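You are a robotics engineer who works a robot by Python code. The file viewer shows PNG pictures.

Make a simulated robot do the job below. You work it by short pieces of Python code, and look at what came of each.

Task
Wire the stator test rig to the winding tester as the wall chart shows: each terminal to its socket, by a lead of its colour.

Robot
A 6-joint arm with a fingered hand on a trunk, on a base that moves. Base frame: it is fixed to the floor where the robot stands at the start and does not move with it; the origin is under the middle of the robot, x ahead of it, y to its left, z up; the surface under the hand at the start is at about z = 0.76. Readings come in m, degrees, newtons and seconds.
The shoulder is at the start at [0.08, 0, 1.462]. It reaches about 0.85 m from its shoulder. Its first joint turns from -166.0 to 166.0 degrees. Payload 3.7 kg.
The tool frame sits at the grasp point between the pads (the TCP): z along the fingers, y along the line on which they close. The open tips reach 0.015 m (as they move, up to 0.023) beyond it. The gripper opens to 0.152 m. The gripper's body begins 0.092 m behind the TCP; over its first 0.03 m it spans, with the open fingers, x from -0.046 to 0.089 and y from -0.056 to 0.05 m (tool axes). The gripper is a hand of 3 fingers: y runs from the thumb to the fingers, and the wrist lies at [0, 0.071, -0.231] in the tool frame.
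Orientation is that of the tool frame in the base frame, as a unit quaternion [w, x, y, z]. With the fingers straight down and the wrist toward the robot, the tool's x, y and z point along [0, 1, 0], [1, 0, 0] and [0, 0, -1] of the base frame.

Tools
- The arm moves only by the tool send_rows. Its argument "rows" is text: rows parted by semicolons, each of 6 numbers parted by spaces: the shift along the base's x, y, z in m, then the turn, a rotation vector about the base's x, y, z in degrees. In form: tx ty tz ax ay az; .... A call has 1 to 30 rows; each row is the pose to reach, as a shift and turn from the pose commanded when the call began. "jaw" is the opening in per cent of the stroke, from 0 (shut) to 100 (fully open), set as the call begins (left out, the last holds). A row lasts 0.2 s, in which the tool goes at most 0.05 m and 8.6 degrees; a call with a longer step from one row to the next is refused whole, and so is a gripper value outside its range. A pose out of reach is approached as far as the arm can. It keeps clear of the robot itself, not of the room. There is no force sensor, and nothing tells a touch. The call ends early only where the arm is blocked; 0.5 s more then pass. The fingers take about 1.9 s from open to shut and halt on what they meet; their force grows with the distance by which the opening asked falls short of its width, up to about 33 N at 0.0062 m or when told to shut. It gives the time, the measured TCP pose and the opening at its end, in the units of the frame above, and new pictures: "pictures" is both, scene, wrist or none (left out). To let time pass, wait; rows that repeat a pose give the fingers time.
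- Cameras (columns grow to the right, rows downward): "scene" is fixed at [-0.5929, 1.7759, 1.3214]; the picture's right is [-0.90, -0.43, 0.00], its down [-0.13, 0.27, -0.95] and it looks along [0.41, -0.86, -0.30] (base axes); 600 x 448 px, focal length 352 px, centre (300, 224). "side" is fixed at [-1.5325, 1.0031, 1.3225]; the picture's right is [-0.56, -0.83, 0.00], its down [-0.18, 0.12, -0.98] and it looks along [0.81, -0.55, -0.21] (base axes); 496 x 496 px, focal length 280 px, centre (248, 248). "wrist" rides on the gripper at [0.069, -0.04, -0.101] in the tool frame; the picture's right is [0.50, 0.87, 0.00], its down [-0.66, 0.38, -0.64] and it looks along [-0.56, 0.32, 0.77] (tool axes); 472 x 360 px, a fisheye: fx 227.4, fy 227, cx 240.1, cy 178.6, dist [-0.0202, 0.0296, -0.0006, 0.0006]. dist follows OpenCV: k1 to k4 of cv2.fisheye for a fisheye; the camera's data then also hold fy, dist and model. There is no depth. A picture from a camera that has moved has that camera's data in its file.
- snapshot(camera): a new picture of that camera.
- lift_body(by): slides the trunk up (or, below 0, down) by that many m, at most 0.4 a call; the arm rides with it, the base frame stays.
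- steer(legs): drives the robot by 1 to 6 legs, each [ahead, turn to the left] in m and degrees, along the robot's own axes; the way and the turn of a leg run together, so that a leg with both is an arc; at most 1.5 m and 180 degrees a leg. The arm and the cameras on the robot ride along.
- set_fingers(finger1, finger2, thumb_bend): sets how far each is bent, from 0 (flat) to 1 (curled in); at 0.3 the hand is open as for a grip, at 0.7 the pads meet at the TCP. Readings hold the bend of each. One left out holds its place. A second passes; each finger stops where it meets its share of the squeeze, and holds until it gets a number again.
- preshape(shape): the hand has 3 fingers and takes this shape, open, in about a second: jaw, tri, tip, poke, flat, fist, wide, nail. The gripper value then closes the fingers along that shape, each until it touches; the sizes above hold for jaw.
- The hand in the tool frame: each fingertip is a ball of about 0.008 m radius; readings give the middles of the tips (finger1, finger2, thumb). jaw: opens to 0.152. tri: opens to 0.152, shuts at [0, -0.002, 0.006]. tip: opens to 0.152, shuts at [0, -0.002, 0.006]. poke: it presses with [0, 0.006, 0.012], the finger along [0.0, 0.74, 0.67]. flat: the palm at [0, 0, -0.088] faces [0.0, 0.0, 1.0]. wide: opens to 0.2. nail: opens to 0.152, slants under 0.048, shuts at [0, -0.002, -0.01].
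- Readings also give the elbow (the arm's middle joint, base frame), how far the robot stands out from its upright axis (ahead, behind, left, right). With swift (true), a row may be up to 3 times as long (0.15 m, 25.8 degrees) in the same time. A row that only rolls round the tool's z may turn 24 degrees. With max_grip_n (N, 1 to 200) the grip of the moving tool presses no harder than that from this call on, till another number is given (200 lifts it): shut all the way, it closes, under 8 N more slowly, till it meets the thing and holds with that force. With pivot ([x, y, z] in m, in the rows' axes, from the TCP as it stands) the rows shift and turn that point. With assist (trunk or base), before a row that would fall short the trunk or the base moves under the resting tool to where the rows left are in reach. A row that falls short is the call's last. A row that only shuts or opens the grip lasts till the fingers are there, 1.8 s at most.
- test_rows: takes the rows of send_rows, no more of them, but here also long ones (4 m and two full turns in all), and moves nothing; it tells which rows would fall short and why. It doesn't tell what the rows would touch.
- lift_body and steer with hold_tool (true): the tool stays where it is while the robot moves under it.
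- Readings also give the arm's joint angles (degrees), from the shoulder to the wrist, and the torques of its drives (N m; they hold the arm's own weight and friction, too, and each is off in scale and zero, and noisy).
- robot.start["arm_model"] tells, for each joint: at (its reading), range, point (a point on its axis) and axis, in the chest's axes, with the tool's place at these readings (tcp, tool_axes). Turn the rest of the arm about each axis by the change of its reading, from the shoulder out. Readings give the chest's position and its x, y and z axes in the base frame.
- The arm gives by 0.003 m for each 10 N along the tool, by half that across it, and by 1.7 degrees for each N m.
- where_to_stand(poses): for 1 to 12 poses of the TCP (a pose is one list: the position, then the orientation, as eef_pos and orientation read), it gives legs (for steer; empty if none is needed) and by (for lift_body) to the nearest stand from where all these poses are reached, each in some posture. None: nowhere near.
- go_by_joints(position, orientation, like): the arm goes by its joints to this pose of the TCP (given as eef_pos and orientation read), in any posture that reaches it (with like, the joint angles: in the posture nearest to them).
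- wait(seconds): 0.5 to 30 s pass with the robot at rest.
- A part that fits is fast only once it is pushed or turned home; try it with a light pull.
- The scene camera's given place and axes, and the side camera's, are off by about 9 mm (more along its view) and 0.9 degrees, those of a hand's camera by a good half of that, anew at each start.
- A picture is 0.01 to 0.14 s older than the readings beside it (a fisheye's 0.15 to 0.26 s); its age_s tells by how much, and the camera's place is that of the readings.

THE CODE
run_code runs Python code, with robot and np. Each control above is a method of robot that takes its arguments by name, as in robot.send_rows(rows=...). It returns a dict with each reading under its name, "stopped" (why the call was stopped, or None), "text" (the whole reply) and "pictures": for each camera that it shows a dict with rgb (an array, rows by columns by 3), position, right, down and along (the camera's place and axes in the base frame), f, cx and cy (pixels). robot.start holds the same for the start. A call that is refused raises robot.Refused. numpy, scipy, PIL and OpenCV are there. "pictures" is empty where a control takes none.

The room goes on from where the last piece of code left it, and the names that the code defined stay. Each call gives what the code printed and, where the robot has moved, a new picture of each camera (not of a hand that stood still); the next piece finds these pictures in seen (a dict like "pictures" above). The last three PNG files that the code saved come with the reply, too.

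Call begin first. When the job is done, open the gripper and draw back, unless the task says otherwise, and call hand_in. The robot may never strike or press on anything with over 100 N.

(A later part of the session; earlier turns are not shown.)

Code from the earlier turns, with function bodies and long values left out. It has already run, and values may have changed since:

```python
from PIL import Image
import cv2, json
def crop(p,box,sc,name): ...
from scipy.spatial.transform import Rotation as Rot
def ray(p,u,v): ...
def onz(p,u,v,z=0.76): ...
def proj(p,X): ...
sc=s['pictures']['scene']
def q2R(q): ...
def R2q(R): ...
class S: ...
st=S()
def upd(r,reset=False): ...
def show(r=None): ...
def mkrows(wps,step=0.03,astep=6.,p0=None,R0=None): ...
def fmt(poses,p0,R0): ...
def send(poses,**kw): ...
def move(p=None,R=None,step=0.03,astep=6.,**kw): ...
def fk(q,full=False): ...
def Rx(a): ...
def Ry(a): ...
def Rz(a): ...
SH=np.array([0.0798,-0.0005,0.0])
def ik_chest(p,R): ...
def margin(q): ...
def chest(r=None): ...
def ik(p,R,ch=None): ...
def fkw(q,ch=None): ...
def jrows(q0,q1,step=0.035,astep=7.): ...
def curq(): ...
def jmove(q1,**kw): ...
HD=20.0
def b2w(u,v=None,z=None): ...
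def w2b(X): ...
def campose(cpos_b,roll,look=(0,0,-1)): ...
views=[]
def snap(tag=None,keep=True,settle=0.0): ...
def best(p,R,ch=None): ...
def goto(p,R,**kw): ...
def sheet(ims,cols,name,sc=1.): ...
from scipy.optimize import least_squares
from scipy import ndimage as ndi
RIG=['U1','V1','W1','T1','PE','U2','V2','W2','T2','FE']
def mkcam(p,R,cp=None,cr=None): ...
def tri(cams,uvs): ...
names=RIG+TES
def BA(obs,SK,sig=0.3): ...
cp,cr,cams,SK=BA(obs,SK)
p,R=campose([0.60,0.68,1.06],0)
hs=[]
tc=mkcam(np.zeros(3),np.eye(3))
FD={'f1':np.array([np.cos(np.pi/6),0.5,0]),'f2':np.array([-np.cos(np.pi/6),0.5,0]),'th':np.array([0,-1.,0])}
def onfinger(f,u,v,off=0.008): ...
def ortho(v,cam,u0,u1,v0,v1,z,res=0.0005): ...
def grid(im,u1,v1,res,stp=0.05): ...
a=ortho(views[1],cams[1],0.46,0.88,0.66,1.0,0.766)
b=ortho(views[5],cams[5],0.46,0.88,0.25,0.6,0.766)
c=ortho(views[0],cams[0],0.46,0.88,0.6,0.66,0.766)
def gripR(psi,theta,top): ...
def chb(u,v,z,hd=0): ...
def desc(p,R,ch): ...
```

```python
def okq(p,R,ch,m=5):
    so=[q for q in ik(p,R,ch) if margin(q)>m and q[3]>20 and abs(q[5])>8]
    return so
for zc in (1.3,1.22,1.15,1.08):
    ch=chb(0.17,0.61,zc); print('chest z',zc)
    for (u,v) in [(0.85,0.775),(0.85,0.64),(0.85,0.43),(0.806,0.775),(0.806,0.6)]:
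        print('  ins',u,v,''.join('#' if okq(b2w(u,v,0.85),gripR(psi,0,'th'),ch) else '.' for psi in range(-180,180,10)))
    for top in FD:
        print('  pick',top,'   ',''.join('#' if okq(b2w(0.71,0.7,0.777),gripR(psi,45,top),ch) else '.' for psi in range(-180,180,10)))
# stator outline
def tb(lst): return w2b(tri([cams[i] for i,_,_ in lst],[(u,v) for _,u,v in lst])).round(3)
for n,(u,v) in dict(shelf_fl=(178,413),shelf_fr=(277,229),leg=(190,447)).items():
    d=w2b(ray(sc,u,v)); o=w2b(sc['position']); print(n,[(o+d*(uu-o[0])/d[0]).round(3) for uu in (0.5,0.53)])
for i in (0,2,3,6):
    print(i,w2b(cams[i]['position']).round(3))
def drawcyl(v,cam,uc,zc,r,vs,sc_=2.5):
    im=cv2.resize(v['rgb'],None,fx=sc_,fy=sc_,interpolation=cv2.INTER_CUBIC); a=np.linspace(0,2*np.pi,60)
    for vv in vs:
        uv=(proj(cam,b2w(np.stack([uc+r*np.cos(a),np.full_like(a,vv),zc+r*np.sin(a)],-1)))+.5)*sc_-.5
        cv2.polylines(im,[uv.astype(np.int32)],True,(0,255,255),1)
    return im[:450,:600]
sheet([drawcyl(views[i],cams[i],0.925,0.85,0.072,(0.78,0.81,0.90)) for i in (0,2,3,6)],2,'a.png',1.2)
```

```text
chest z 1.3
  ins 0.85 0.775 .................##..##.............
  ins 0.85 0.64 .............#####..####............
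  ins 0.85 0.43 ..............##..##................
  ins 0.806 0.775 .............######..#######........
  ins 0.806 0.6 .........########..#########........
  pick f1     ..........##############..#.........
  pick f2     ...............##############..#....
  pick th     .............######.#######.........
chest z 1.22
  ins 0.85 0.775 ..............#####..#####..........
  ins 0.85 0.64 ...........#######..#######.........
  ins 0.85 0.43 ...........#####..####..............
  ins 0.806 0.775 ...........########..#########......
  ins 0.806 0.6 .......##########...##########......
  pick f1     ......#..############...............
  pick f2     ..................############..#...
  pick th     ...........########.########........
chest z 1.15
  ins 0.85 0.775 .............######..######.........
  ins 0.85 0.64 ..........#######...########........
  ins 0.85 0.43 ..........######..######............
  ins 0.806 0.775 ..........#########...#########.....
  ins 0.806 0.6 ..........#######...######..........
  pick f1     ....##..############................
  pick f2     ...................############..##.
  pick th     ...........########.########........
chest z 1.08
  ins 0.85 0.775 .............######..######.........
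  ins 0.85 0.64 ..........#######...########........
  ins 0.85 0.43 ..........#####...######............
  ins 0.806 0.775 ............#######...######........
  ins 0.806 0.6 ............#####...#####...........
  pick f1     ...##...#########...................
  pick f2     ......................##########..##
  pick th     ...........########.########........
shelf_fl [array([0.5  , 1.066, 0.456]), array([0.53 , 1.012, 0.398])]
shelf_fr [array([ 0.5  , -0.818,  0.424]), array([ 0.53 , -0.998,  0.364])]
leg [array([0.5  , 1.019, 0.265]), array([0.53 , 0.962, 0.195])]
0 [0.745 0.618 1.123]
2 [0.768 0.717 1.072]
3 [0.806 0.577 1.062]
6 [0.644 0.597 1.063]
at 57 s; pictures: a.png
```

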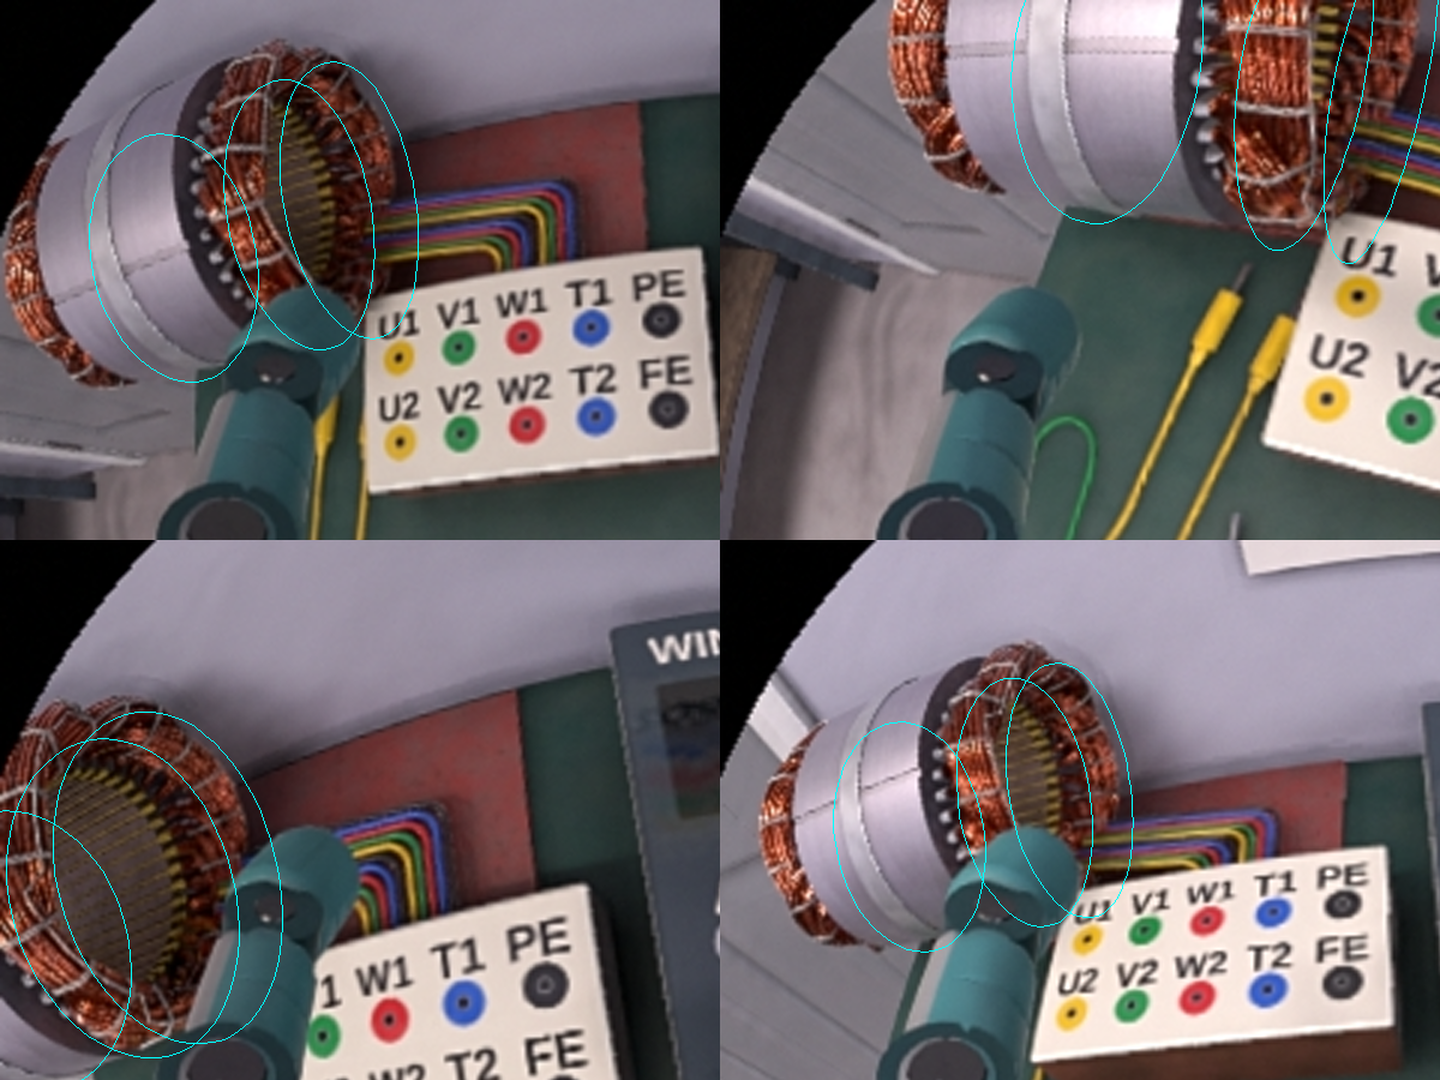

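```python
BOX={'table':((0.49,1.0),(-1.2,0.97),(0.70,0.7605)),'rig':((0.781,0.885),(0.612,0.80),(0.76,0.811)),'tester':((0.778,0.99),(0.283,0.59),(0.76,0.822)),
 'wall':((1.0,1.2),(-2,2),(0,3)),'mchart':((0.80,1.0),(-0.12,0.27),(0.76,0.99)),'tray':((0.66,0.78),(0.14,0.27),(0.76,0.795)),'puller':((0.50,0.72),(-0.32,-0.10),(0.76,0.97)),'cradle':((0.868,1.0),(0.65,0.96),(0.76,0.79))}
def sdf_env(P):
    out={}
    for n,b in BOX.items():
        b=np.array(b); c=b.mean(1); h=(b[:,1]-b[:,0])/2; d=np.abs(P-c)-h
        out[n]=np.linalg.norm(np.maximum(d,0),axis=1)+np.minimum(d.max(1),0)
    d=np.stack([np.hypot(P[:,0]-0.935,P[:,2]-0.857)-0.077,np.abs(P[:,1]-0.9)-0.107],1)
    out['stator']=np.linalg.norm(np.maximum(d,0),axis=1)+np.minimum(d.max(1),0)
    return out
def finger_pts(rt):
    # rt: radial place of the tip ball
    tip=np.array([rt,0.006]); 
    dip=np.array([np.interp(rt,[0.006,0.014,0.031,0.084],[0.024,0.031,0.047,0.082]),np.interp(rt,[0.006,0.031,0.084],[-0.008,-0.008,-0.015])])
    pip=np.array([np.interp(rt,[0.006,0.014,0.031,0.084],[0.045,0.049,0.061,0.072]),np.interp(rt,[0.006,0.031,0.084],[-0.036,-0.041,-0.048])])
    mcp=np.array([0.036,-0.092])
    pts=[(tip,0.0085),((tip+dip)/2,0.010),(dip,0.011),(dip*.67+pip*.33,0.011),(dip*.33+pip*.67,0.011),(pip,0.013),(pip*.67+mcp*.33,0.013),(pip*.33+mcp*.67,0.013),(mcp,0.014)]
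    return pts
def hand_spheres(rt=(0.02,0.02,0.02)):
    S_=[]
    for f,r_ in zip(('f1','f2','th'),rt):
        for (a,z),rad in finger_pts(r_): S_.append(list(FD[f]*a+[0,0,z])+[rad])
    S_+= [[0,0,-0.125,0.05],[0,0.02,-0.165,0.045],[0.072,-0.041,-0.112,0.024],[0.05,-0.028,-0.125,0.025]]
    return np.array(S_)
def clearance(q,ch=None,rt=(0.02,0.02,0.02)):
    cp_,cR_=ch or chest(); p,R,pts,_=fk(q,True); H=hand_spheres(rt)
    el,wr=pts[3],pts[5]
    A=[list(SH+(el-SH)*a)+[0.06] for a in(.5,.75,1)]+[list(el+(wr-el)*a)+[0.052] for a in(.25,.5,.75,1)]
    A=np.array(A); out={}
    for nm,(P,rad) in dict(arm=(A[:,:3],A[:,3]),fing=(H[:27,:3]@R.T+p,H[:27,3]),body=(H[27:,:3]@R.T+p,H[27:,3])).items():
        d=sdf_env(w2b(P@cR_.T+cp_)); k=min(d,key=lambda n:(d[n]-rad).min()); out[nm]=(round(float((d[k]-rad).min()),3),k)
    return out
r=robot.preshape(shape='jaw'); st.r=r
p,R=campose([0.74,0.62,1.08],-5); r=goto(p,R); print(clearance(curq()))
for ch in (chb(0.12,0.61,1.27),chb(0.22,0.61,1.27)):
    q=best(st.p,st.R,ch); print(q,clearance(q,ch))
```

```text
{'arm': (0.288, 'table'), 'fing': (0.116, 'tester'), 'body': (0.205, 'tester')}
[  5.21470754  17.81884932   0.         112.9419268   36.08042999
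 -71.73899763 113.79515096] {'arm': (0.188, 'table'), 'fing': (0.116, 'tester'), 'body': (0.205, 'tester')}
[  7.22220542   3.57168083   0.         133.72879353  36.73847192
 -77.85985959 116.61137526] {'arm': (0.158, 'table'), 'fing': (0.116, 'tester'), 'body': (0.205, 'tester')}
at 60 s; pictures: scene, wrist, side
```

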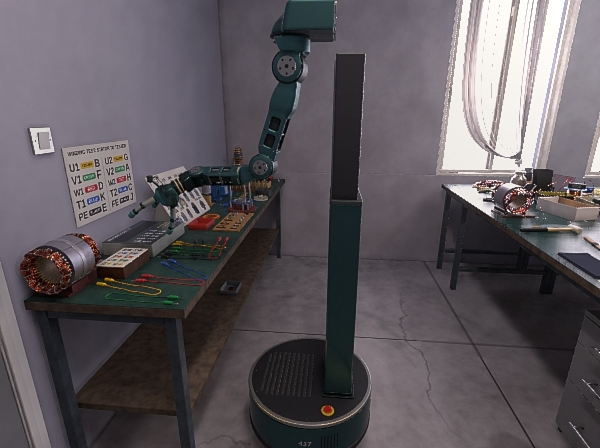

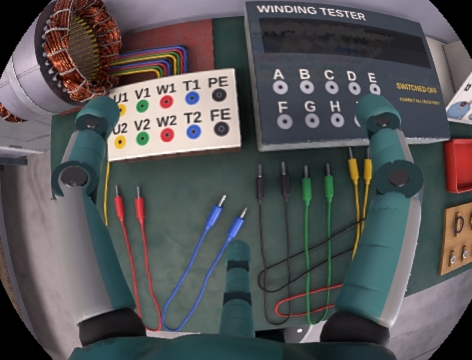

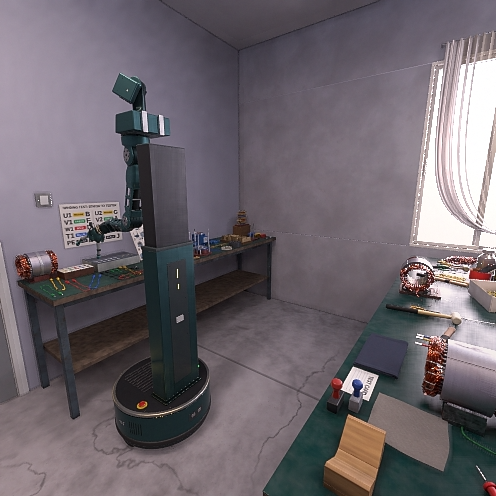

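```python
r=robot.lift_body(by=-0.21,hold_tool=True); upd(r,True); show()
r=robot.steer(legs=[[0.1,0]],hold_tool=True); upd(r,True); show(); print(w2b(chest()[0]))
def pathinfo(q0,q1,rt=(0.084,)*3,n=12):
    cs=[clearance(np.array(q0)+(np.array(q1)-q0)*i/n,rt=rt) for i in range(n+1)]
    return {k:min(c[k] for c in cs) for k in cs[0]}
cal=[(b2w(0.83,0.50,0.90),gripR(45,0,'th')),(b2w(0.81,0.68,0.90),gripR(70,0,'th')),(b2w(0.80,0.66,0.92),gripR(20,15,'th')),(b2w(0.76,0.55,0.92),gripR(0,45,'f1')),(b2w(0.78,0.70,0.93),gripR(-30,25,'f1')),(b2w(0.83,0.58,0.92),gripR(-80,0,'f1'))]
q0=curq()
for p,R in cal:
    q=best(p,R); print(np.round(q) if q is not None else None, pathinfo(q0,q) if q is not None else ''); q0=q if q is not None else q0
```

```text
{'t': 63.6, 'stopped': None, 'eef_pos': [0.4837, 0.8388, 0.9472], 'orientation': [-0.13, 0.932, -0.12, 0.318], 'gripper_width': 0.1509, 'bend': [0.3, 0.3, 0.31], 'joint angles': [5.5, 18.5, 0.0, 113.0, 36.0, -72.5, 114.2], 'robot x, y, heading': [-0.0965, 0.6178, 20.1]}
{'t': 66.3, 'stopped': None, 'eef_pos': [0.4821, 0.8389, 0.9466], 'orientation': [-0.131, 0.931, -0.12, 0.318], 'gripper_width': 0.1509, 'bend': [0.3, 0.3, 0.31], 'joint angles': [7.5, 4.3, 0.0, 133.7, 36.8, -78.7, 117.0], 'robot x, y, heading': [-0.0047, 0.6454, 20.4]}
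[0.22107422 0.61061261 1.2661    ]
[ 19.  43.   0.  75.  35. -96. 127.] {'arm': (0.138, 'table'), 'fing': (0.048, 'tester'), 'body': (0.066, 'wall')}
[  -0.   39.    0.   82.   38. -102.  125.] {'arm': (0.158, 'wall'), 'fing': (0.034, 'stator'), 'body': (0.063, 'wall')}
[ -1.  23.   0. 111.  16. -81. 166.] {'arm': (0.147, 'table'), 'fing': (0.034, 'stator'), 'body': (0.084, 'wall')}
None 
[ -10.   29.    0.  109.   26. -111.  107.] {'arm': (0.147, 'table'), 'fing': (0.056, 'stator'), 'body': (0.131, 'stator')}
[  9.  40.   0.  85.  29. -96. 142.] {'arm': (0.164, 'table'), 'fing': (0.058, 'stator'), 'body': (0.068, 'wall')}
at 66 s; pictures: scene, wrist, side
```

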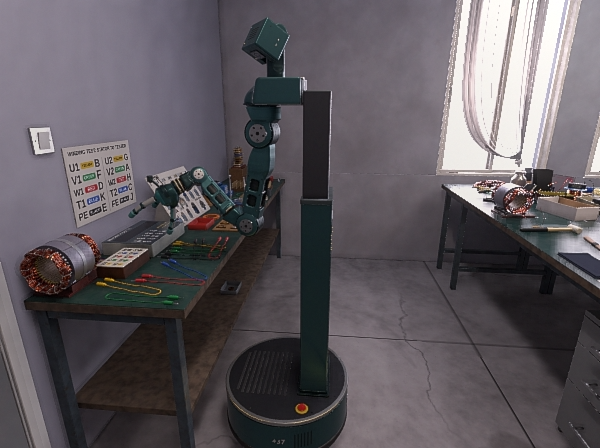

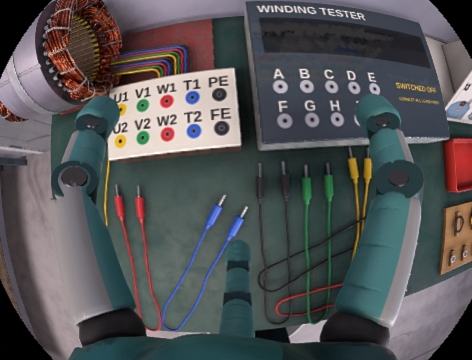

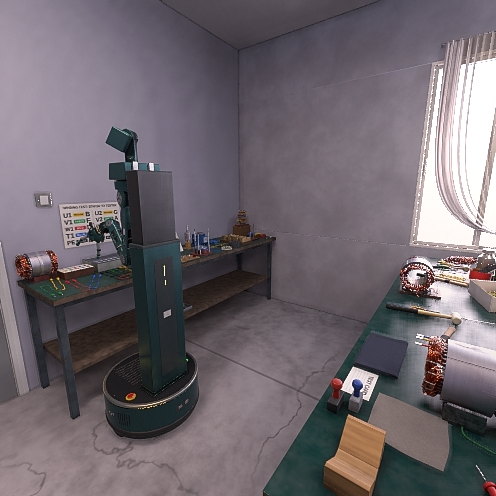

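```python
cal[3]=(b2w(0.78,0.52,0.89),gripR(-20,40,'f1'))
cal+= [campose([0.81,0.70,1.03],-5),campose([0.81,0.50,1.04],-25)]
def sgoto(p,R,rt=(0.084,)*3,lim=0.02,**kw):
    q=best(p,R)
    if q is None: raise RuntimeError('no ik')
    pi=pathinfo(curq(),q,rt)
    if min(x[0] for x in pi.values())<lim: raise RuntimeError('clearance %s'%pi)
    return goto(p,R,**kw)
n0=len(views)
for p,R in cal:
    try: sgoto(p,R)
    except RuntimeError as e: print(e); continue
    v=snap(); print(((v['tp']-v['cp'])*1000).round(1),np.degrees(Rot.from_matrix(v['tR']@v['cR'].T).as_rotvec()).round(2),v['q'])
sheet(views[n0:],3,'a.png',1.1)
```

```text
[ 1.9 -0.4 -1.7] [ 0.    0.   -0.07] [18.8, 43.0, 0.0, 74.4, 35.4, -95.7, 127.0]
[0.3 1.2 0.8] [-0.46  0.11  0.  ] [-0.3, 39.6, 0.0, 81.7, 37.7, -102.1, 125.0]
[ 0.8 -0.5  0.6] [-0.   -0.21 -0.15] [-0.6, 23.4, 0.0, 110.9, 15.8, -81.3, 166.3]
[ 0.9 -0.2  0.5] [ 0.31 -0.13  0.11] [17.6, 17.5, 0.0, 111.7, 34.9, -106.7, 67.3]
[ 1.7 -0.9 -0.6] [-0.03  0.17  0.03] [-9.7, 28.9, 0.0, 108.4, 25.8, -110.6, 107.2]
[0.7 0.2 0.3] [ 0.22 -0.06 -0.13] [9.4, 40.2, 0.0, 84.9, 29.3, -95.4, 141.6]
[ 1.1 -0.1 -0.6] [-0.06  0.11 -0.18] [-7.8, 9.7, 0.0, 113.5, 25.5, -59.8, 119.7]
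[ 0.5 -0.2 -0.5] [-0.18 -0.11 -0.16] [15.5, 11.2, 0.0, 113.8, 28.3, -62.5, 117.6]
at 87 s; pictures: scene, wrist, side, a.png
```

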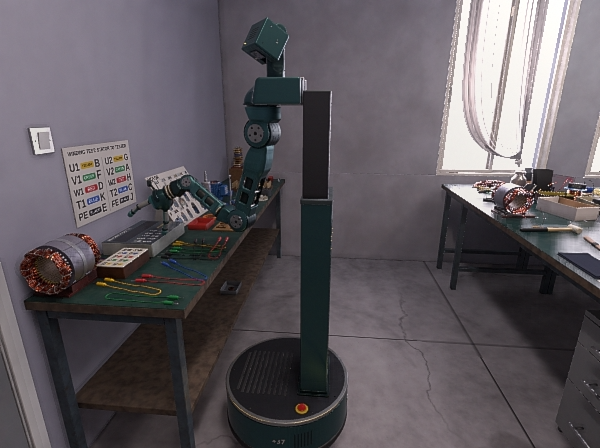

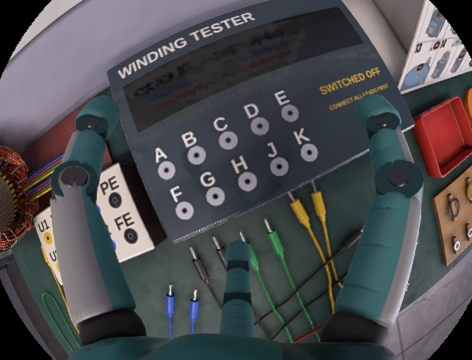

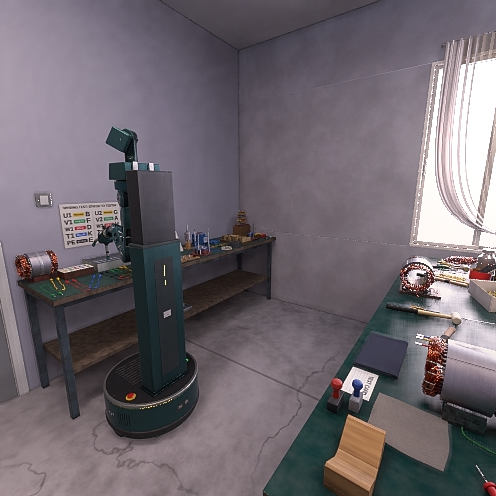

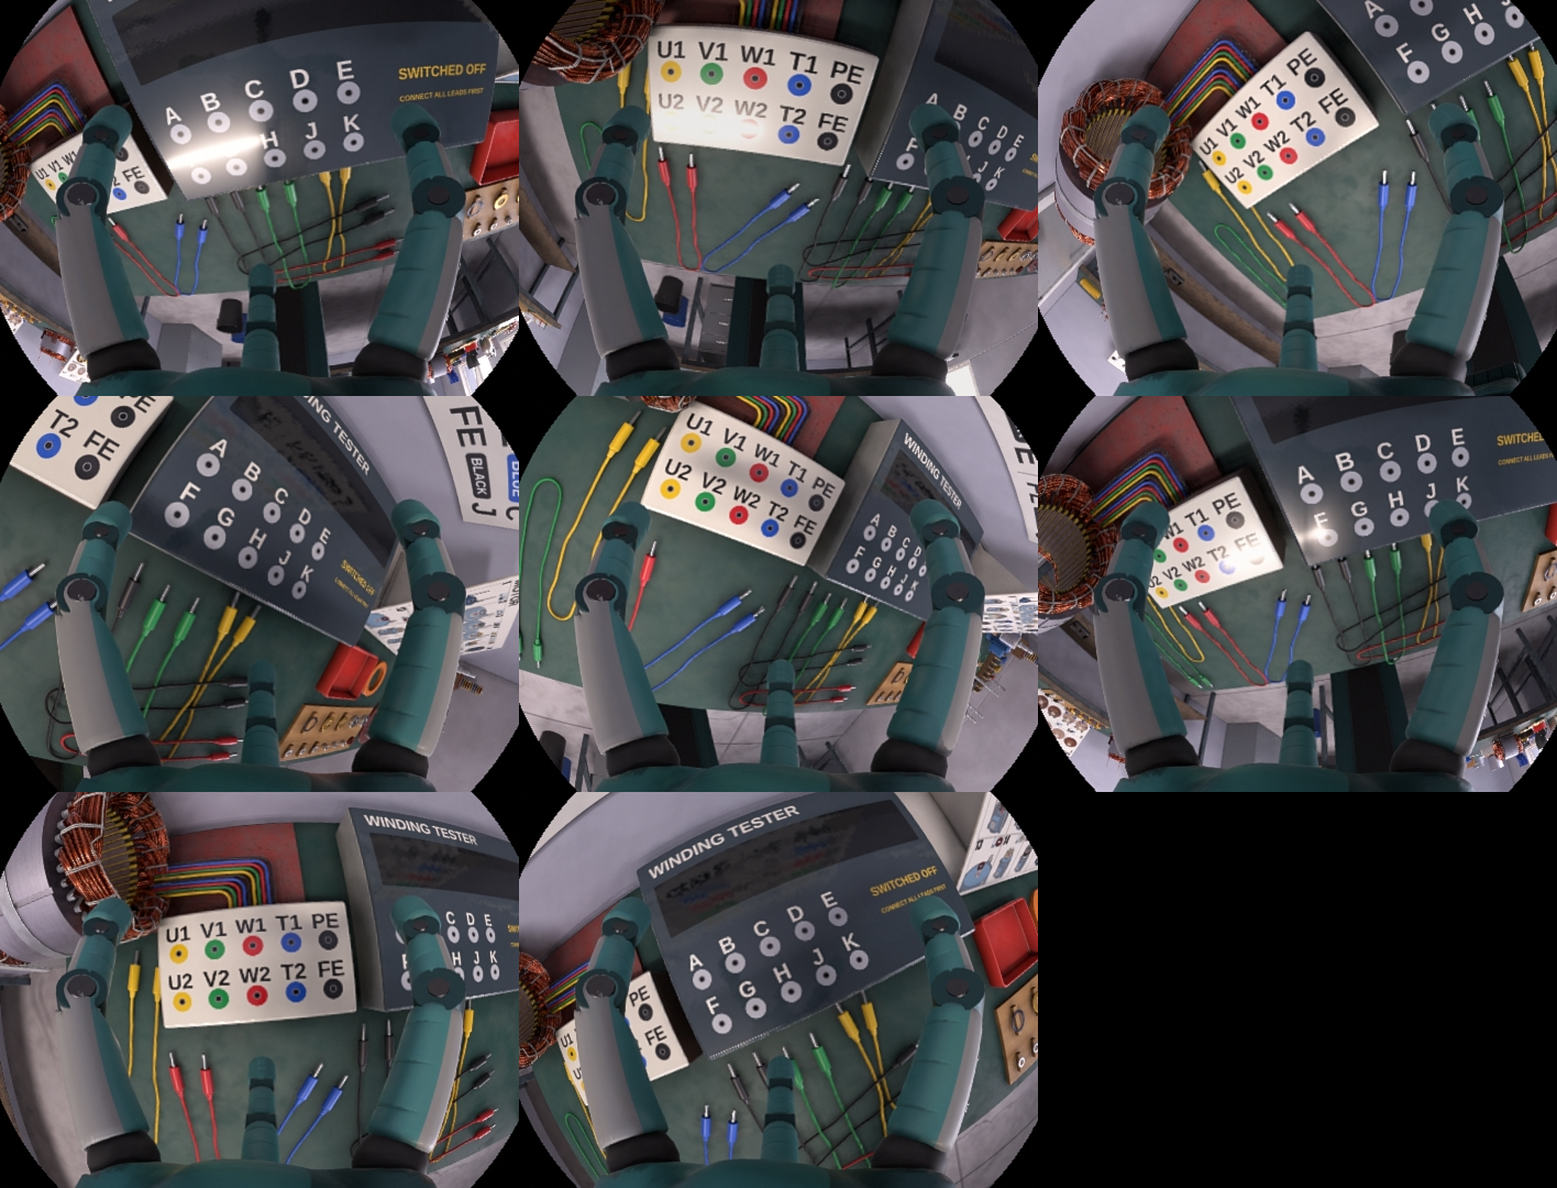

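```python
def patch(v,cam,c,half=0.016,res=0.00025):
    n=int(round(half/res)); g=np.arange(-n,n+1)*res; cb=w2b(c)
    UU,VV=np.meshgrid(cb[0]-g,cb[1]-g,indexing='ij'); X=b2w(np.stack([UU,VV,np.full_like(UU,cb[2])],-1))
    uv=proj(cam,X).astype(np.float32)
    return cv2.remap(v['rgb'].astype(np.float32),uv[...,0],uv[...,1],cv2.INTER_CUBIC)
def subpix(m):
    y,x=np.unravel_index(np.argmax(m),m.shape); sc_=m[y,x]
    if not(0<y<m.shape[0]-1 and 0<x<m.shape[1]-1): return None
    dy=0.5*(m[y-1,x]-m[y+1,x])/(m[y-1,x]-2*m[y,x]+m[y+1,x]); dx=0.5*(m[y,x-1]-m[y,x+1])/(m[y,x-1]-2*m[y,x]+m[y,x+1])
    return y+dy-(m.shape[0]-1)/2,x+dx-(m.shape[1]-1)/2,sc_
def symm(P):
    n=P.shape[0]//2; yy,xx=np.mgrid[-n:n+1,-n:n+1]; rr=np.hypot(yy,xx); o=np.zeros_like(P)
    for c in range(3):
        prof=ndi.mean(P[...,c],np.round(rr).astype(int),np.arange(n+1)); o[...,c]=np.interp(rr,np.arange(n+1),prof)
    return o
TM={}
for n in names:
    i=2 if n in RIG else (4 if n not in 'AF' else 3)
    TM[n]=symm(patch(views[i],cams[i],SK[n],0.0112))
def detect(v,cam,n,srch=0.005):
    uv=proj(cam,SK[n])
    if not(6<uv[0]<466 and 6<uv[1]<354): return None
    P=patch(v,cam,SK[n],0.0112+srch); o=subpix(cv2.matchTemplate(P,TM[n],cv2.TM_CCOEFF_NORMED))
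    if o is None: return None
    X=SK[n]+b2w(-o[0]*0.00025,-o[1]*0.00025,0); return proj(cam,X),o[2]
obs=[]
for i,v in enumerate(views):
    cam=cams[i] if i in cams else mkcam(v['tp'],v['tR']); k=0
    for n in names:
        d=detect(v,cam,n)
        if d and d[1]>0.85 and np.hypot(*(d[0]-[240,178]))<215: obs.append((i,n,d[0])); k+=1
    print(i,k,end='; ')
cp,cr,cams,SK=BA(obs,SK,0.15)
for n in names: print(n,w2b(SK[n]).round(4))
P=np.hstack([patch(views[8],cams[8],SK[n],0.016,0.000125) for n in('V1','T1','PE')]+[patch(views[7],cams[7],SK[n],0.016,0.000125) for n in('D','J')])
Image.fromarray(np.clip(P,0,255).astype(np.uint8)).save('a.png')
```

```text
0 18; 1 13; 2 14; 3 15; 4 13; 5 15; 6 20; 7 9; 8 12; 9 13; 10 12; 11 20; 12 13; 13 15; 14 13; rms px 0.04571253228795887 cp [ 75.  -39.8 -99.7] +- [0.6 0.6 0.7] rot [-0.31 -0.21  0.06]
[[ 1.16  0.49 -2.59  0.05 -0.02 -0.08]
 [ 0.28 -0.46 -0.13  0.02 -0.    0.03]
 [-0.13 -0.04  0.65  0.01  0.   -0.01]
 [-0.56 -0.1   0.2   0.01  0.02 -0.06]
 [ 0.18 -0.59  0.51 -0.08 -0.05  0.05]
 [ 0.07 -0.07 -0.16 -0.    0.   -0.04]
 [-0.2  -0.01  0.32 -0.01 -0.03 -0.03]
 [-0.29 -0.12  1.04 -0.    0.06  0.03]
 [ 0.08 -0.34 -0.46  0.09  0.02  0.02]
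 [-0.59  0.73  0.07  0.06  0.07  0.1 ]
 [-0.18 -0.05 -0.11 -0.08 -0.    0.03]
 [-0.63  1.11  0.6   0.06  0.01 -0.15]
 [ 0.63 -0.24 -0.3  -0.07 -0.04 -0.04]
 [-0.18 -0.25 -0.47 -0.03 -0.01  0.02]
 [ 0.6   0.2  -0.25  0.03 -0.02  0.06]]
U1 [0.8476 0.7743 0.8099]
V1 [0.8475 0.7401 0.8098]
W1 [0.8476 0.7059 0.8098]
T1 [0.8474 0.6718 0.8099]
PE [0.8474 0.6378 0.8099]
U2 [0.8035 0.7743 0.8098]
V2 [0.8034 0.7401 0.8098]
W2 [0.8035 0.7059 0.8099]
T2 [0.8033 0.6718 0.8099]
FE [0.8033 0.6379 0.81  ]
A [0.8483 0.5628 0.8202]
B [0.8482 0.5288 0.8202]
C [0.8482 0.4947 0.8203]
D [0.8481 0.4607 0.8203]
E [0.848  0.4267 0.8203]
F [0.8043 0.5629 0.8202]
G [0.8042 0.5288 0.8202]
H [0.8042 0.4948 0.8202]
J [0.8041 0.4607 0.8203]
K [0.8041 0.4267 0.8204]
at 87 s; pictures: a.png
```

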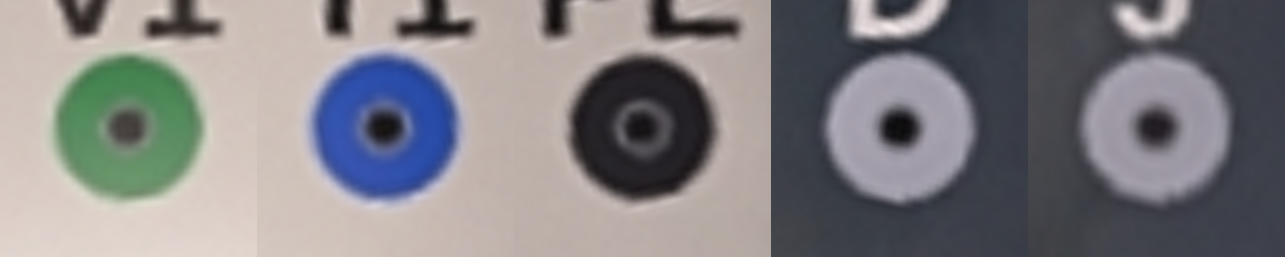

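```python
CP=cp; CR=cr; tc=mkcam(np.zeros(3),np.eye(3))
FEAT={}
for n in names:
    i=13 if n in RIG else 14
    if n in('F','A'): i=3
    FEAT[n]=(SK[n],symm(patch(views[i],cams[i],SK[n],0.0112,0.0004)))
    c=SK[n]+b2w(0.0175,0,0); FEAT['L'+n]=(c,patch(views[i],cams[i],c,0.0088,0.0004))
def locate(v,verbose=True,srch=0.005,thr=0.8):
    p0,R0=v['tp'],v['tR']; cam=mkcam(p0,R0); x=np.zeros(6)
    for it in range(2):
        Xs=[];uvs=[]
        for n,(c,T) in FEAT.items():
            uv=proj(cam,c)
            if not(8<uv[0]<464 and 8<uv[1]<352) or np.hypot(*(uv-[240,178]))>220: continue
            dv=c-cam['position']
            if -dv[2]/np.linalg.norm(dv)<0.3: continue
            h=(T.shape[0]//2)*0.0004
            o=subpix(cv2.matchTemplate(patch(v,cam,c,h+(srch if it==0 else 0.002),0.0004),T,cv2.TM_CCOEFF_NORMED))
            if o and o[2]>thr: Xs.append(c); uvs.append(proj(cam,c+b2w(-o[0]*0.0004,-o[1]*0.0004,0)))
        if len(Xs)<2: break
        Xs=np.array(Xs); uvs=np.array(uvs)
        def res(x):
            c=mkcam(p0+x[:3],Rot.from_rotvec(x[3:]).as_matrix()@R0)
            return np.concatenate([((proj(c,Xs)-uvs)/0.12).ravel(),x[:3]/0.0008,x[3:]/0.0015])
        o=least_squares(res,x,x_scale=1e-3,loss='cauchy',f_scale=2.5 if it else 6); x=o.x
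        cam=mkcam(p0+x[:3],Rot.from_rotvec(x[3:]).as_matrix()@R0)
    v['p']=p0+x[:3]; v['R']=Rot.from_rotvec(x[3:]).as_matrix()@R0; v['cam']=cam; v['nf']=len(Xs)
    if verbose: print('loc n=%d'%len(Xs),'med px %.2f'%(np.median(np.abs(o.fun[:-6]))*0.12) if len(Xs)>=2 else '','true-cmd mm',(w2b(v['p']-v['cp'])*1000).round(1),'deg',np.degrees(w2b(Rot.from_matrix(v['R']@v['cR'].T).as_rotvec())).round(2),'true-read',(w2b(x[:3])*1000).round(1))
    return v
for v in views[7:]: locate(v)
def look(tag=None,verbose=True): return locate(snap(tag),verbose)
def pinchpose(c_b,psi,theta,top,rl=0.0165):
    R=gripR(psi,theta,top); loc=-FD[top]*rl/2+np.array([0,0,0.006])
    return b2w(c_b)-R@loc,R
p,R=pinchpose([0.712,0.773,0.80],0,45,'f1'); q=best(p,R); print(q,pathinfo(curq(),q,(0.022,)*3))
p2,R2=pinchpose([0.712,0.773,0.769],0,45,'f1'); print(best(p2,R2),clearance(best(p2,R2),rt=(0.022,)*3))
```

```text
loc n=21 med px 0.03 true-cmd mm [ 1.3 -1.  -0.5] deg [ 0.01  0.01 -0.03] true-read [-0.3  0.1  1.2]
loc n=30 med px 0.04 true-cmd mm [0.6 0.6 0.4] deg [-0.28  0.25  0.01] true-read [-0.1 -0.4 -0.4]
loc n=25 med px 0.03 true-cmd mm [0.3 0.1 0.7] deg [ 0.01 -0.14 -0.03] true-read [-0.3  0.9  0.1]
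loc n=23 med px 0.04 true-cmd mm [ 0.6 -0.5  0.4] deg [ 0.15 -0.18  0.13] true-read [-0.2  0.  -0.1]
loc n=38 med px 0.03 true-cmd mm [ 1.  -0.1 -0.1] deg [ 0.04  0.15 -0.11] true-read [-0.3  1.3  0.5]
loc n=27 med px 0.04 true-cmd mm [ 1.3 -0.4  0.1] deg [ 0.08 -0.14 -0.17] true-read [ 0.5 -0.4 -0.2]
loc n=31 med px 0.01 true-cmd mm [ 0.7 -0.6 -1.1] deg [-0.06  0.1  -0.16] true-read [-0.3 -0.1 -0.5]
loc n=26 med px 0.01 true-cmd mm [ 1.  -0.4 -0.7] deg [-0.17 -0.07 -0.08] true-read [ 0.6 -0.  -0.2]
[-19.966154     0.66294369   0.         112.6784518   24.71538586
 -81.81315872  69.77989458] {'arm': (0.141, 'table'), 'fing': (0.015, 'rig'), 'body': (0.088, 'table')}
[-19.966154    -0.45213109   0.         107.05845508  25.28164855
 -75.70772813  66.87936207] {'arm': (0.138, 'table'), 'fing': (-0.002, 'table'), 'body': (0.057, 'table')}
at 87 s; pictures: none, as the robot has not moved
```

```python
def jaw(j,**kw):
    r=robot.send_rows(rows='0 0 0 0 0 0',jaw=j,**kw); st.r=r; return r
def zoom(v,box=(140,70,340,230),sc_=6):
    im=v['rgb'][box[1]:box[3],box[0]:box[2]]
    return cv2.resize(im,None,fx=sc_,fy=sc_,interpolation=cv2.INTER_CUBIC)
def save(im,name='a.png'): Image.fromarray(np.clip(im,0,255).astype(np.uint8)).save(name)
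jaw(40)
p,R=pinchpose([0.68,0.773,0.84],0,45,'f1'); sgoto(p,R,rt=(0.04,)*3)
v1=look()
p,R=pinchpose([0.70,0.773,0.795],0,45,'f1'); move(p,R)
v2=look()
save(np.hstack([zoom(v1,sc_=4),zoom(v2,sc_=4)]))
save(np.hstack([grid(ortho(v,v['cam'],0.67,0.77,0.75,0.83,0.7663,0.000125),0.77,0.83,0.000125,0.01) for v in(v1,v2)]),'b.png')
```

```text
loc n=11 med px 0.02 true-cmd mm [-0.  -0.7 -0.2] deg [-0.02 -0.13 -0.43] true-read [-0.6  0.6 -0.3]
loc n=10 med px 0.02 true-cmd mm [-0.5 -0.6 -0.6] deg [ 0.07 -0.09  0.04] true-read [-0.4  0.3 -0.1]
at 93 s; pictures: scene, wrist, side, a.png, b.png
```

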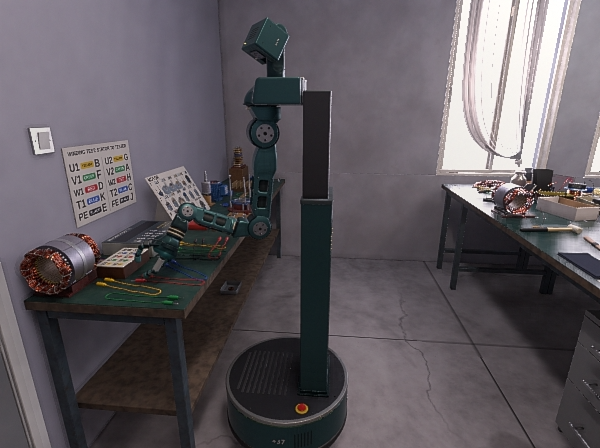

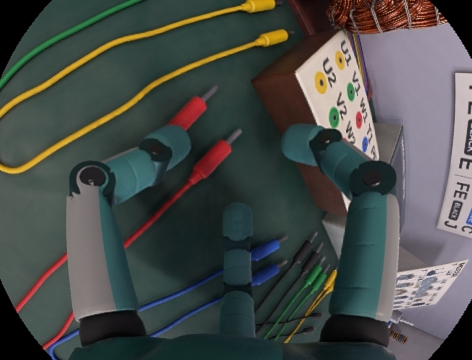

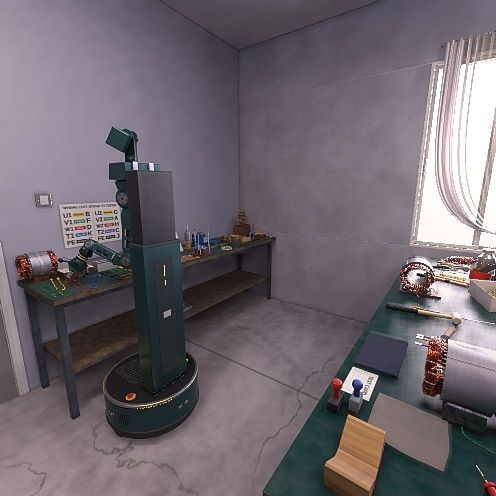

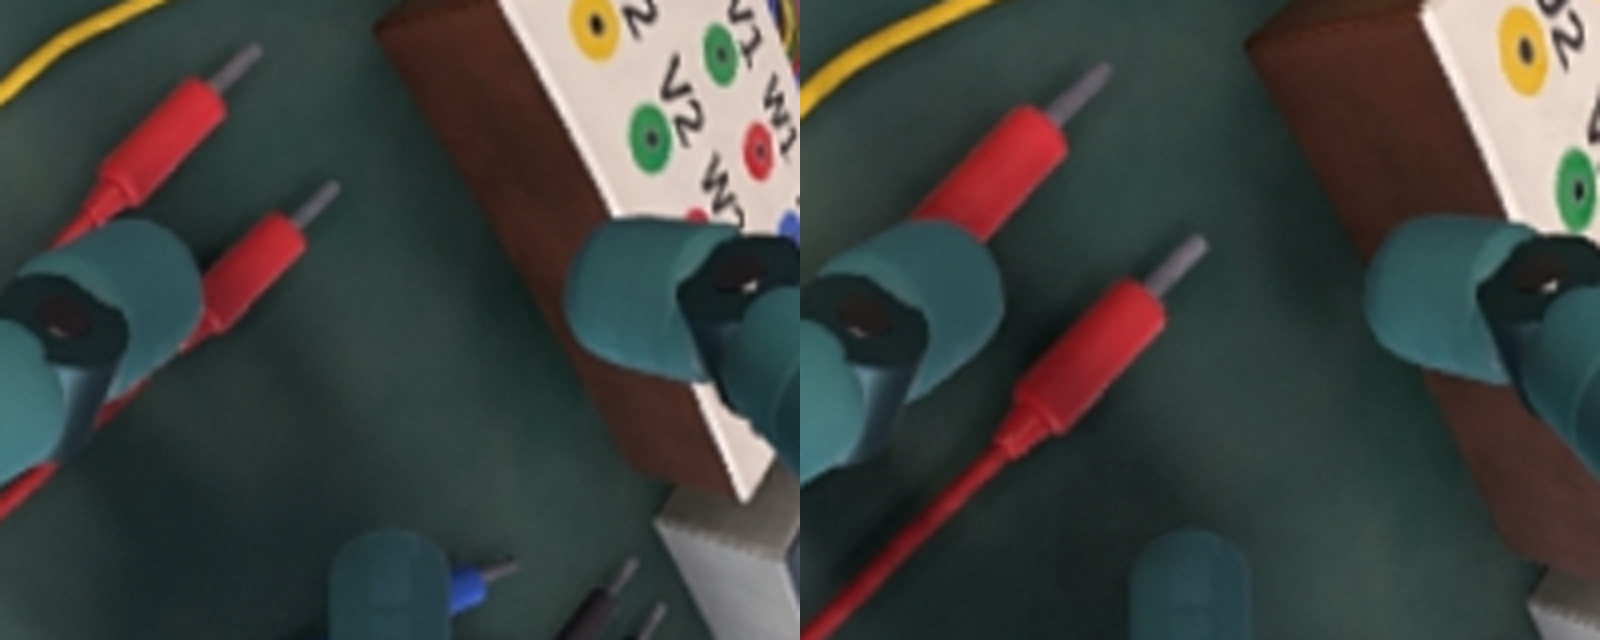

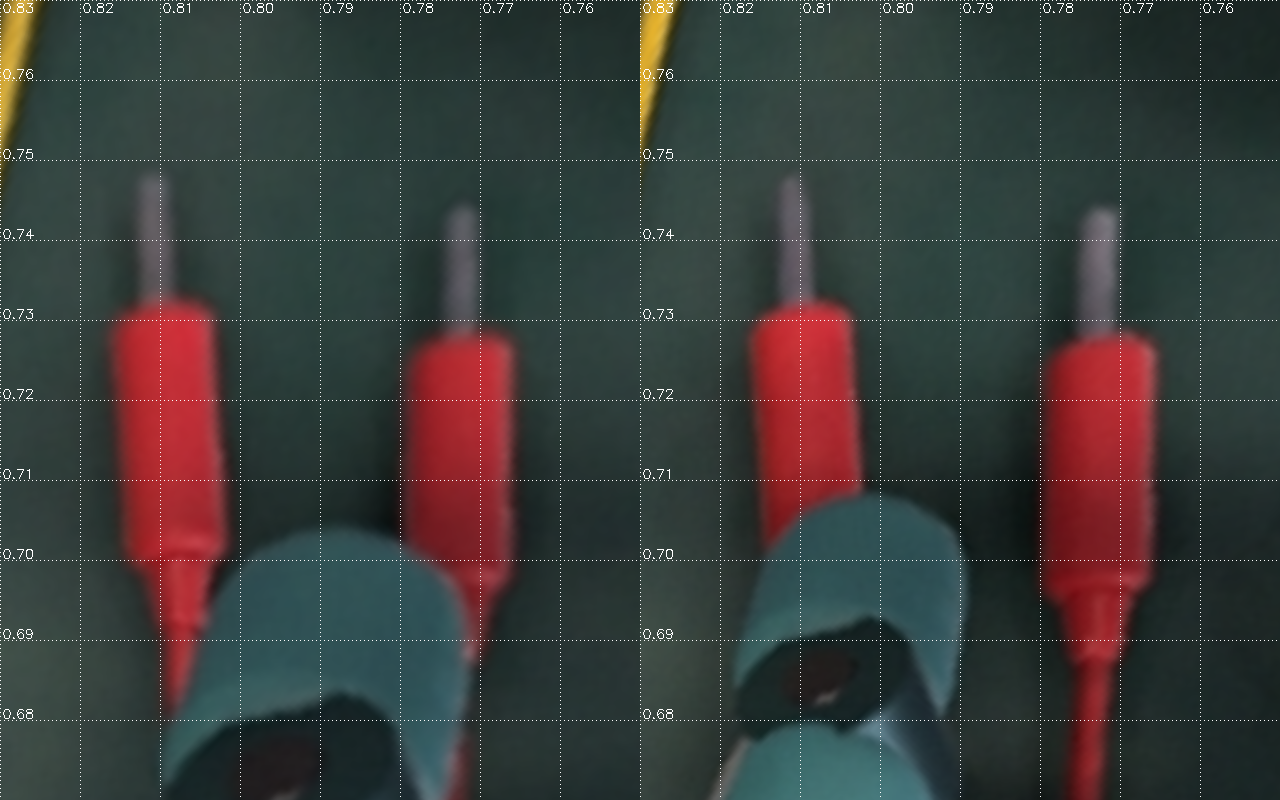

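```python
jaw(18)
off=np.array([0.0004,0.0006,0.0005])
p,R=pinchpose(np.array([0.7075,0.7728,0.780])+off,-1,45,'f1'); move(p,R,step=0.01)
v1=look()
p,R=pinchpose(np.array([0.7075,0.7728,0.7715])+off,-1,45,'f1'); move(p,R,step=0.004)
v2=look(); print(v2['tips'],v2['w'],st.r['joint torques'])
def tipsb(v): return w2b(v['p']+np.array(v['tips'])@v['R'].T).round(4)
print(tipsb(v2))
save(np.hstack([zoom(v1,sc_=4),zoom(v2,sc_=4)]))
```

```text
loc n=13 med px 0.03 true-cmd mm [-0.1 -0.3 -0.5] deg [-0.02 -0.01  0.02] true-read [-0.2  0.2 -0.2]
loc n=11 med px 0.04 true-cmd mm [ 0.1 -0.  -0.3] deg [ 0.02 -0.   -0.04] true-read [-1.7  0.8 -1.1]
[[0.0183, 0.0113, 0.0057], [-0.0186, 0.0102, 0.006], [0.0001, -0.0205, 0.0061]] 0.0272 [0.78, 5.82, -0.4, 5.5, 0.21, 0.27, 0.06]
[[0.7288 0.7724 0.7929]
 [0.7057 0.7553 0.7697]
 [0.707  0.7912 0.7703]]
at 97 s; pictures: scene, wrist, side, a.png
```

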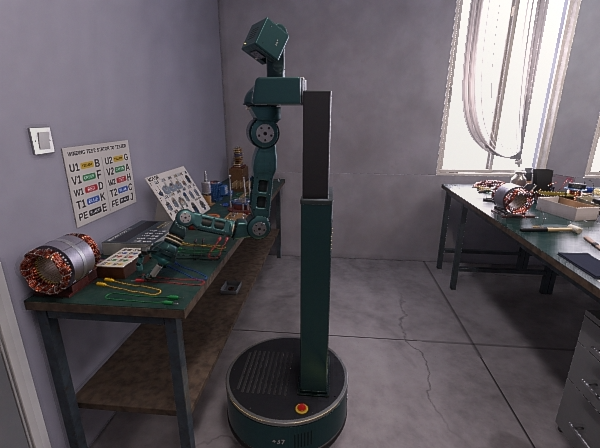

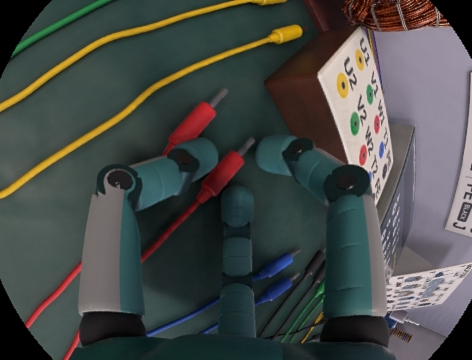

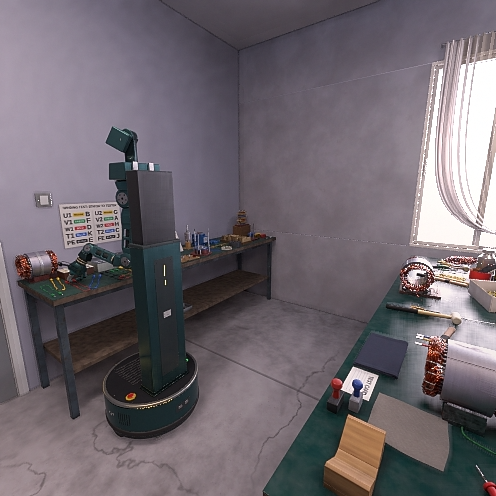

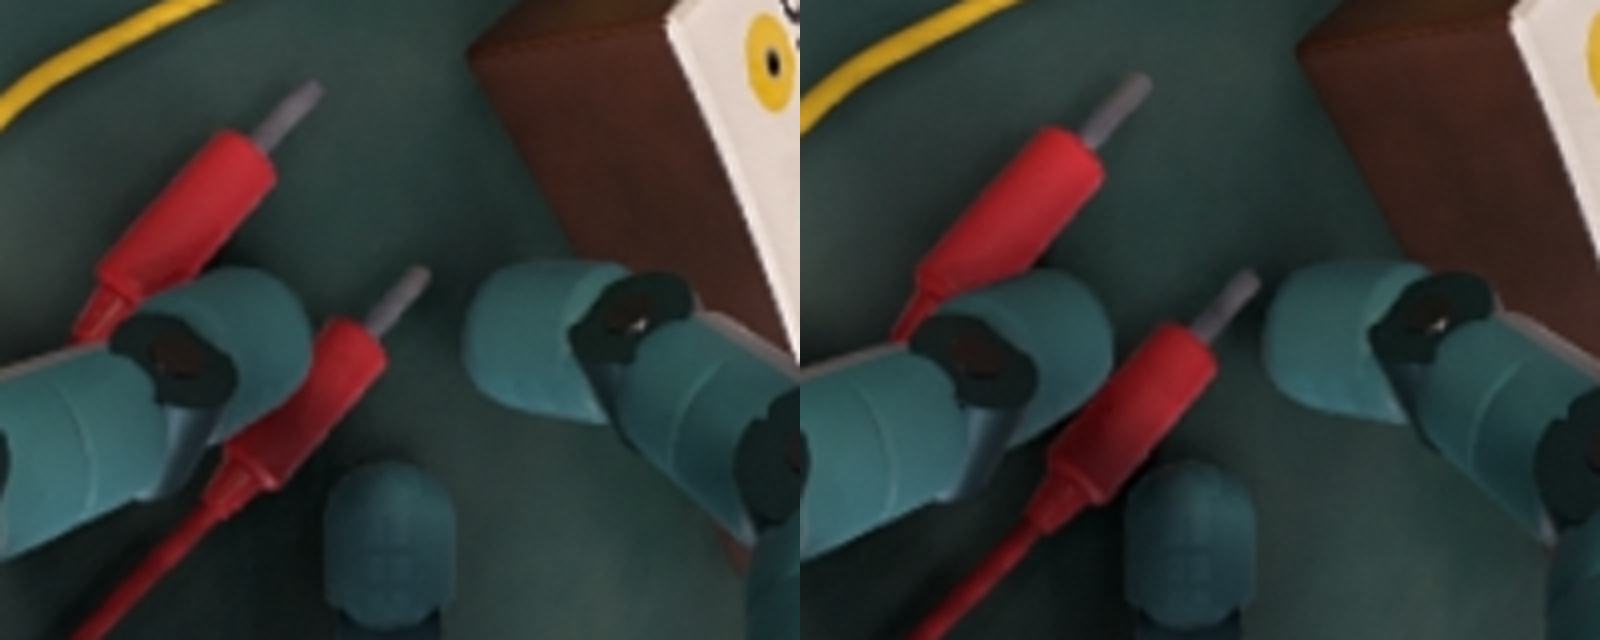

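```python
vs=[v2]
for k in range(3):
    move(st.p+[0,0,-0.001]); v=look(); vs.append(v); print(st.r['joint torques'],tipsb(v)[:,2])
save(np.vstack([np.hstack([zoom(v,(170,110,310,230),5) for v in vs[i:i+2]]) for i in(0,2)]))
```

```text
loc n=11 med px 0.04 true-cmd mm [0.2 0.  0.3] deg [ 0.07 -0.11 -0.07] true-read [-1.7  0.7 -1.2]
[1.81, 4.53, -0.22, 4.51, 0.28, -0.11, 0.2] [0.7926 0.7694 0.7699]
loc n=11 med px 0.04 true-cmd mm [-0.1  0.3  1.3] deg [ 0.11 -0.22 -0.02] true-read [-1.5  0.9 -1.4]
[1.56, 4.29, -0.99, 3.22, 0.14, -0.24, 0.23] [0.7926 0.7693 0.7699]
loc n=11 med px 0.03 true-cmd mm [0.2 0.  2.2] deg [ 0.19 -0.26 -0.06] true-read [-1.6  0.8 -1.3]
[1.73, 4.34, -0.6, 3.38, 0.31, -0.41, 0.42] [0.7926 0.7692 0.7698]
at 101 s; pictures: scene, wrist, side, a.png
```

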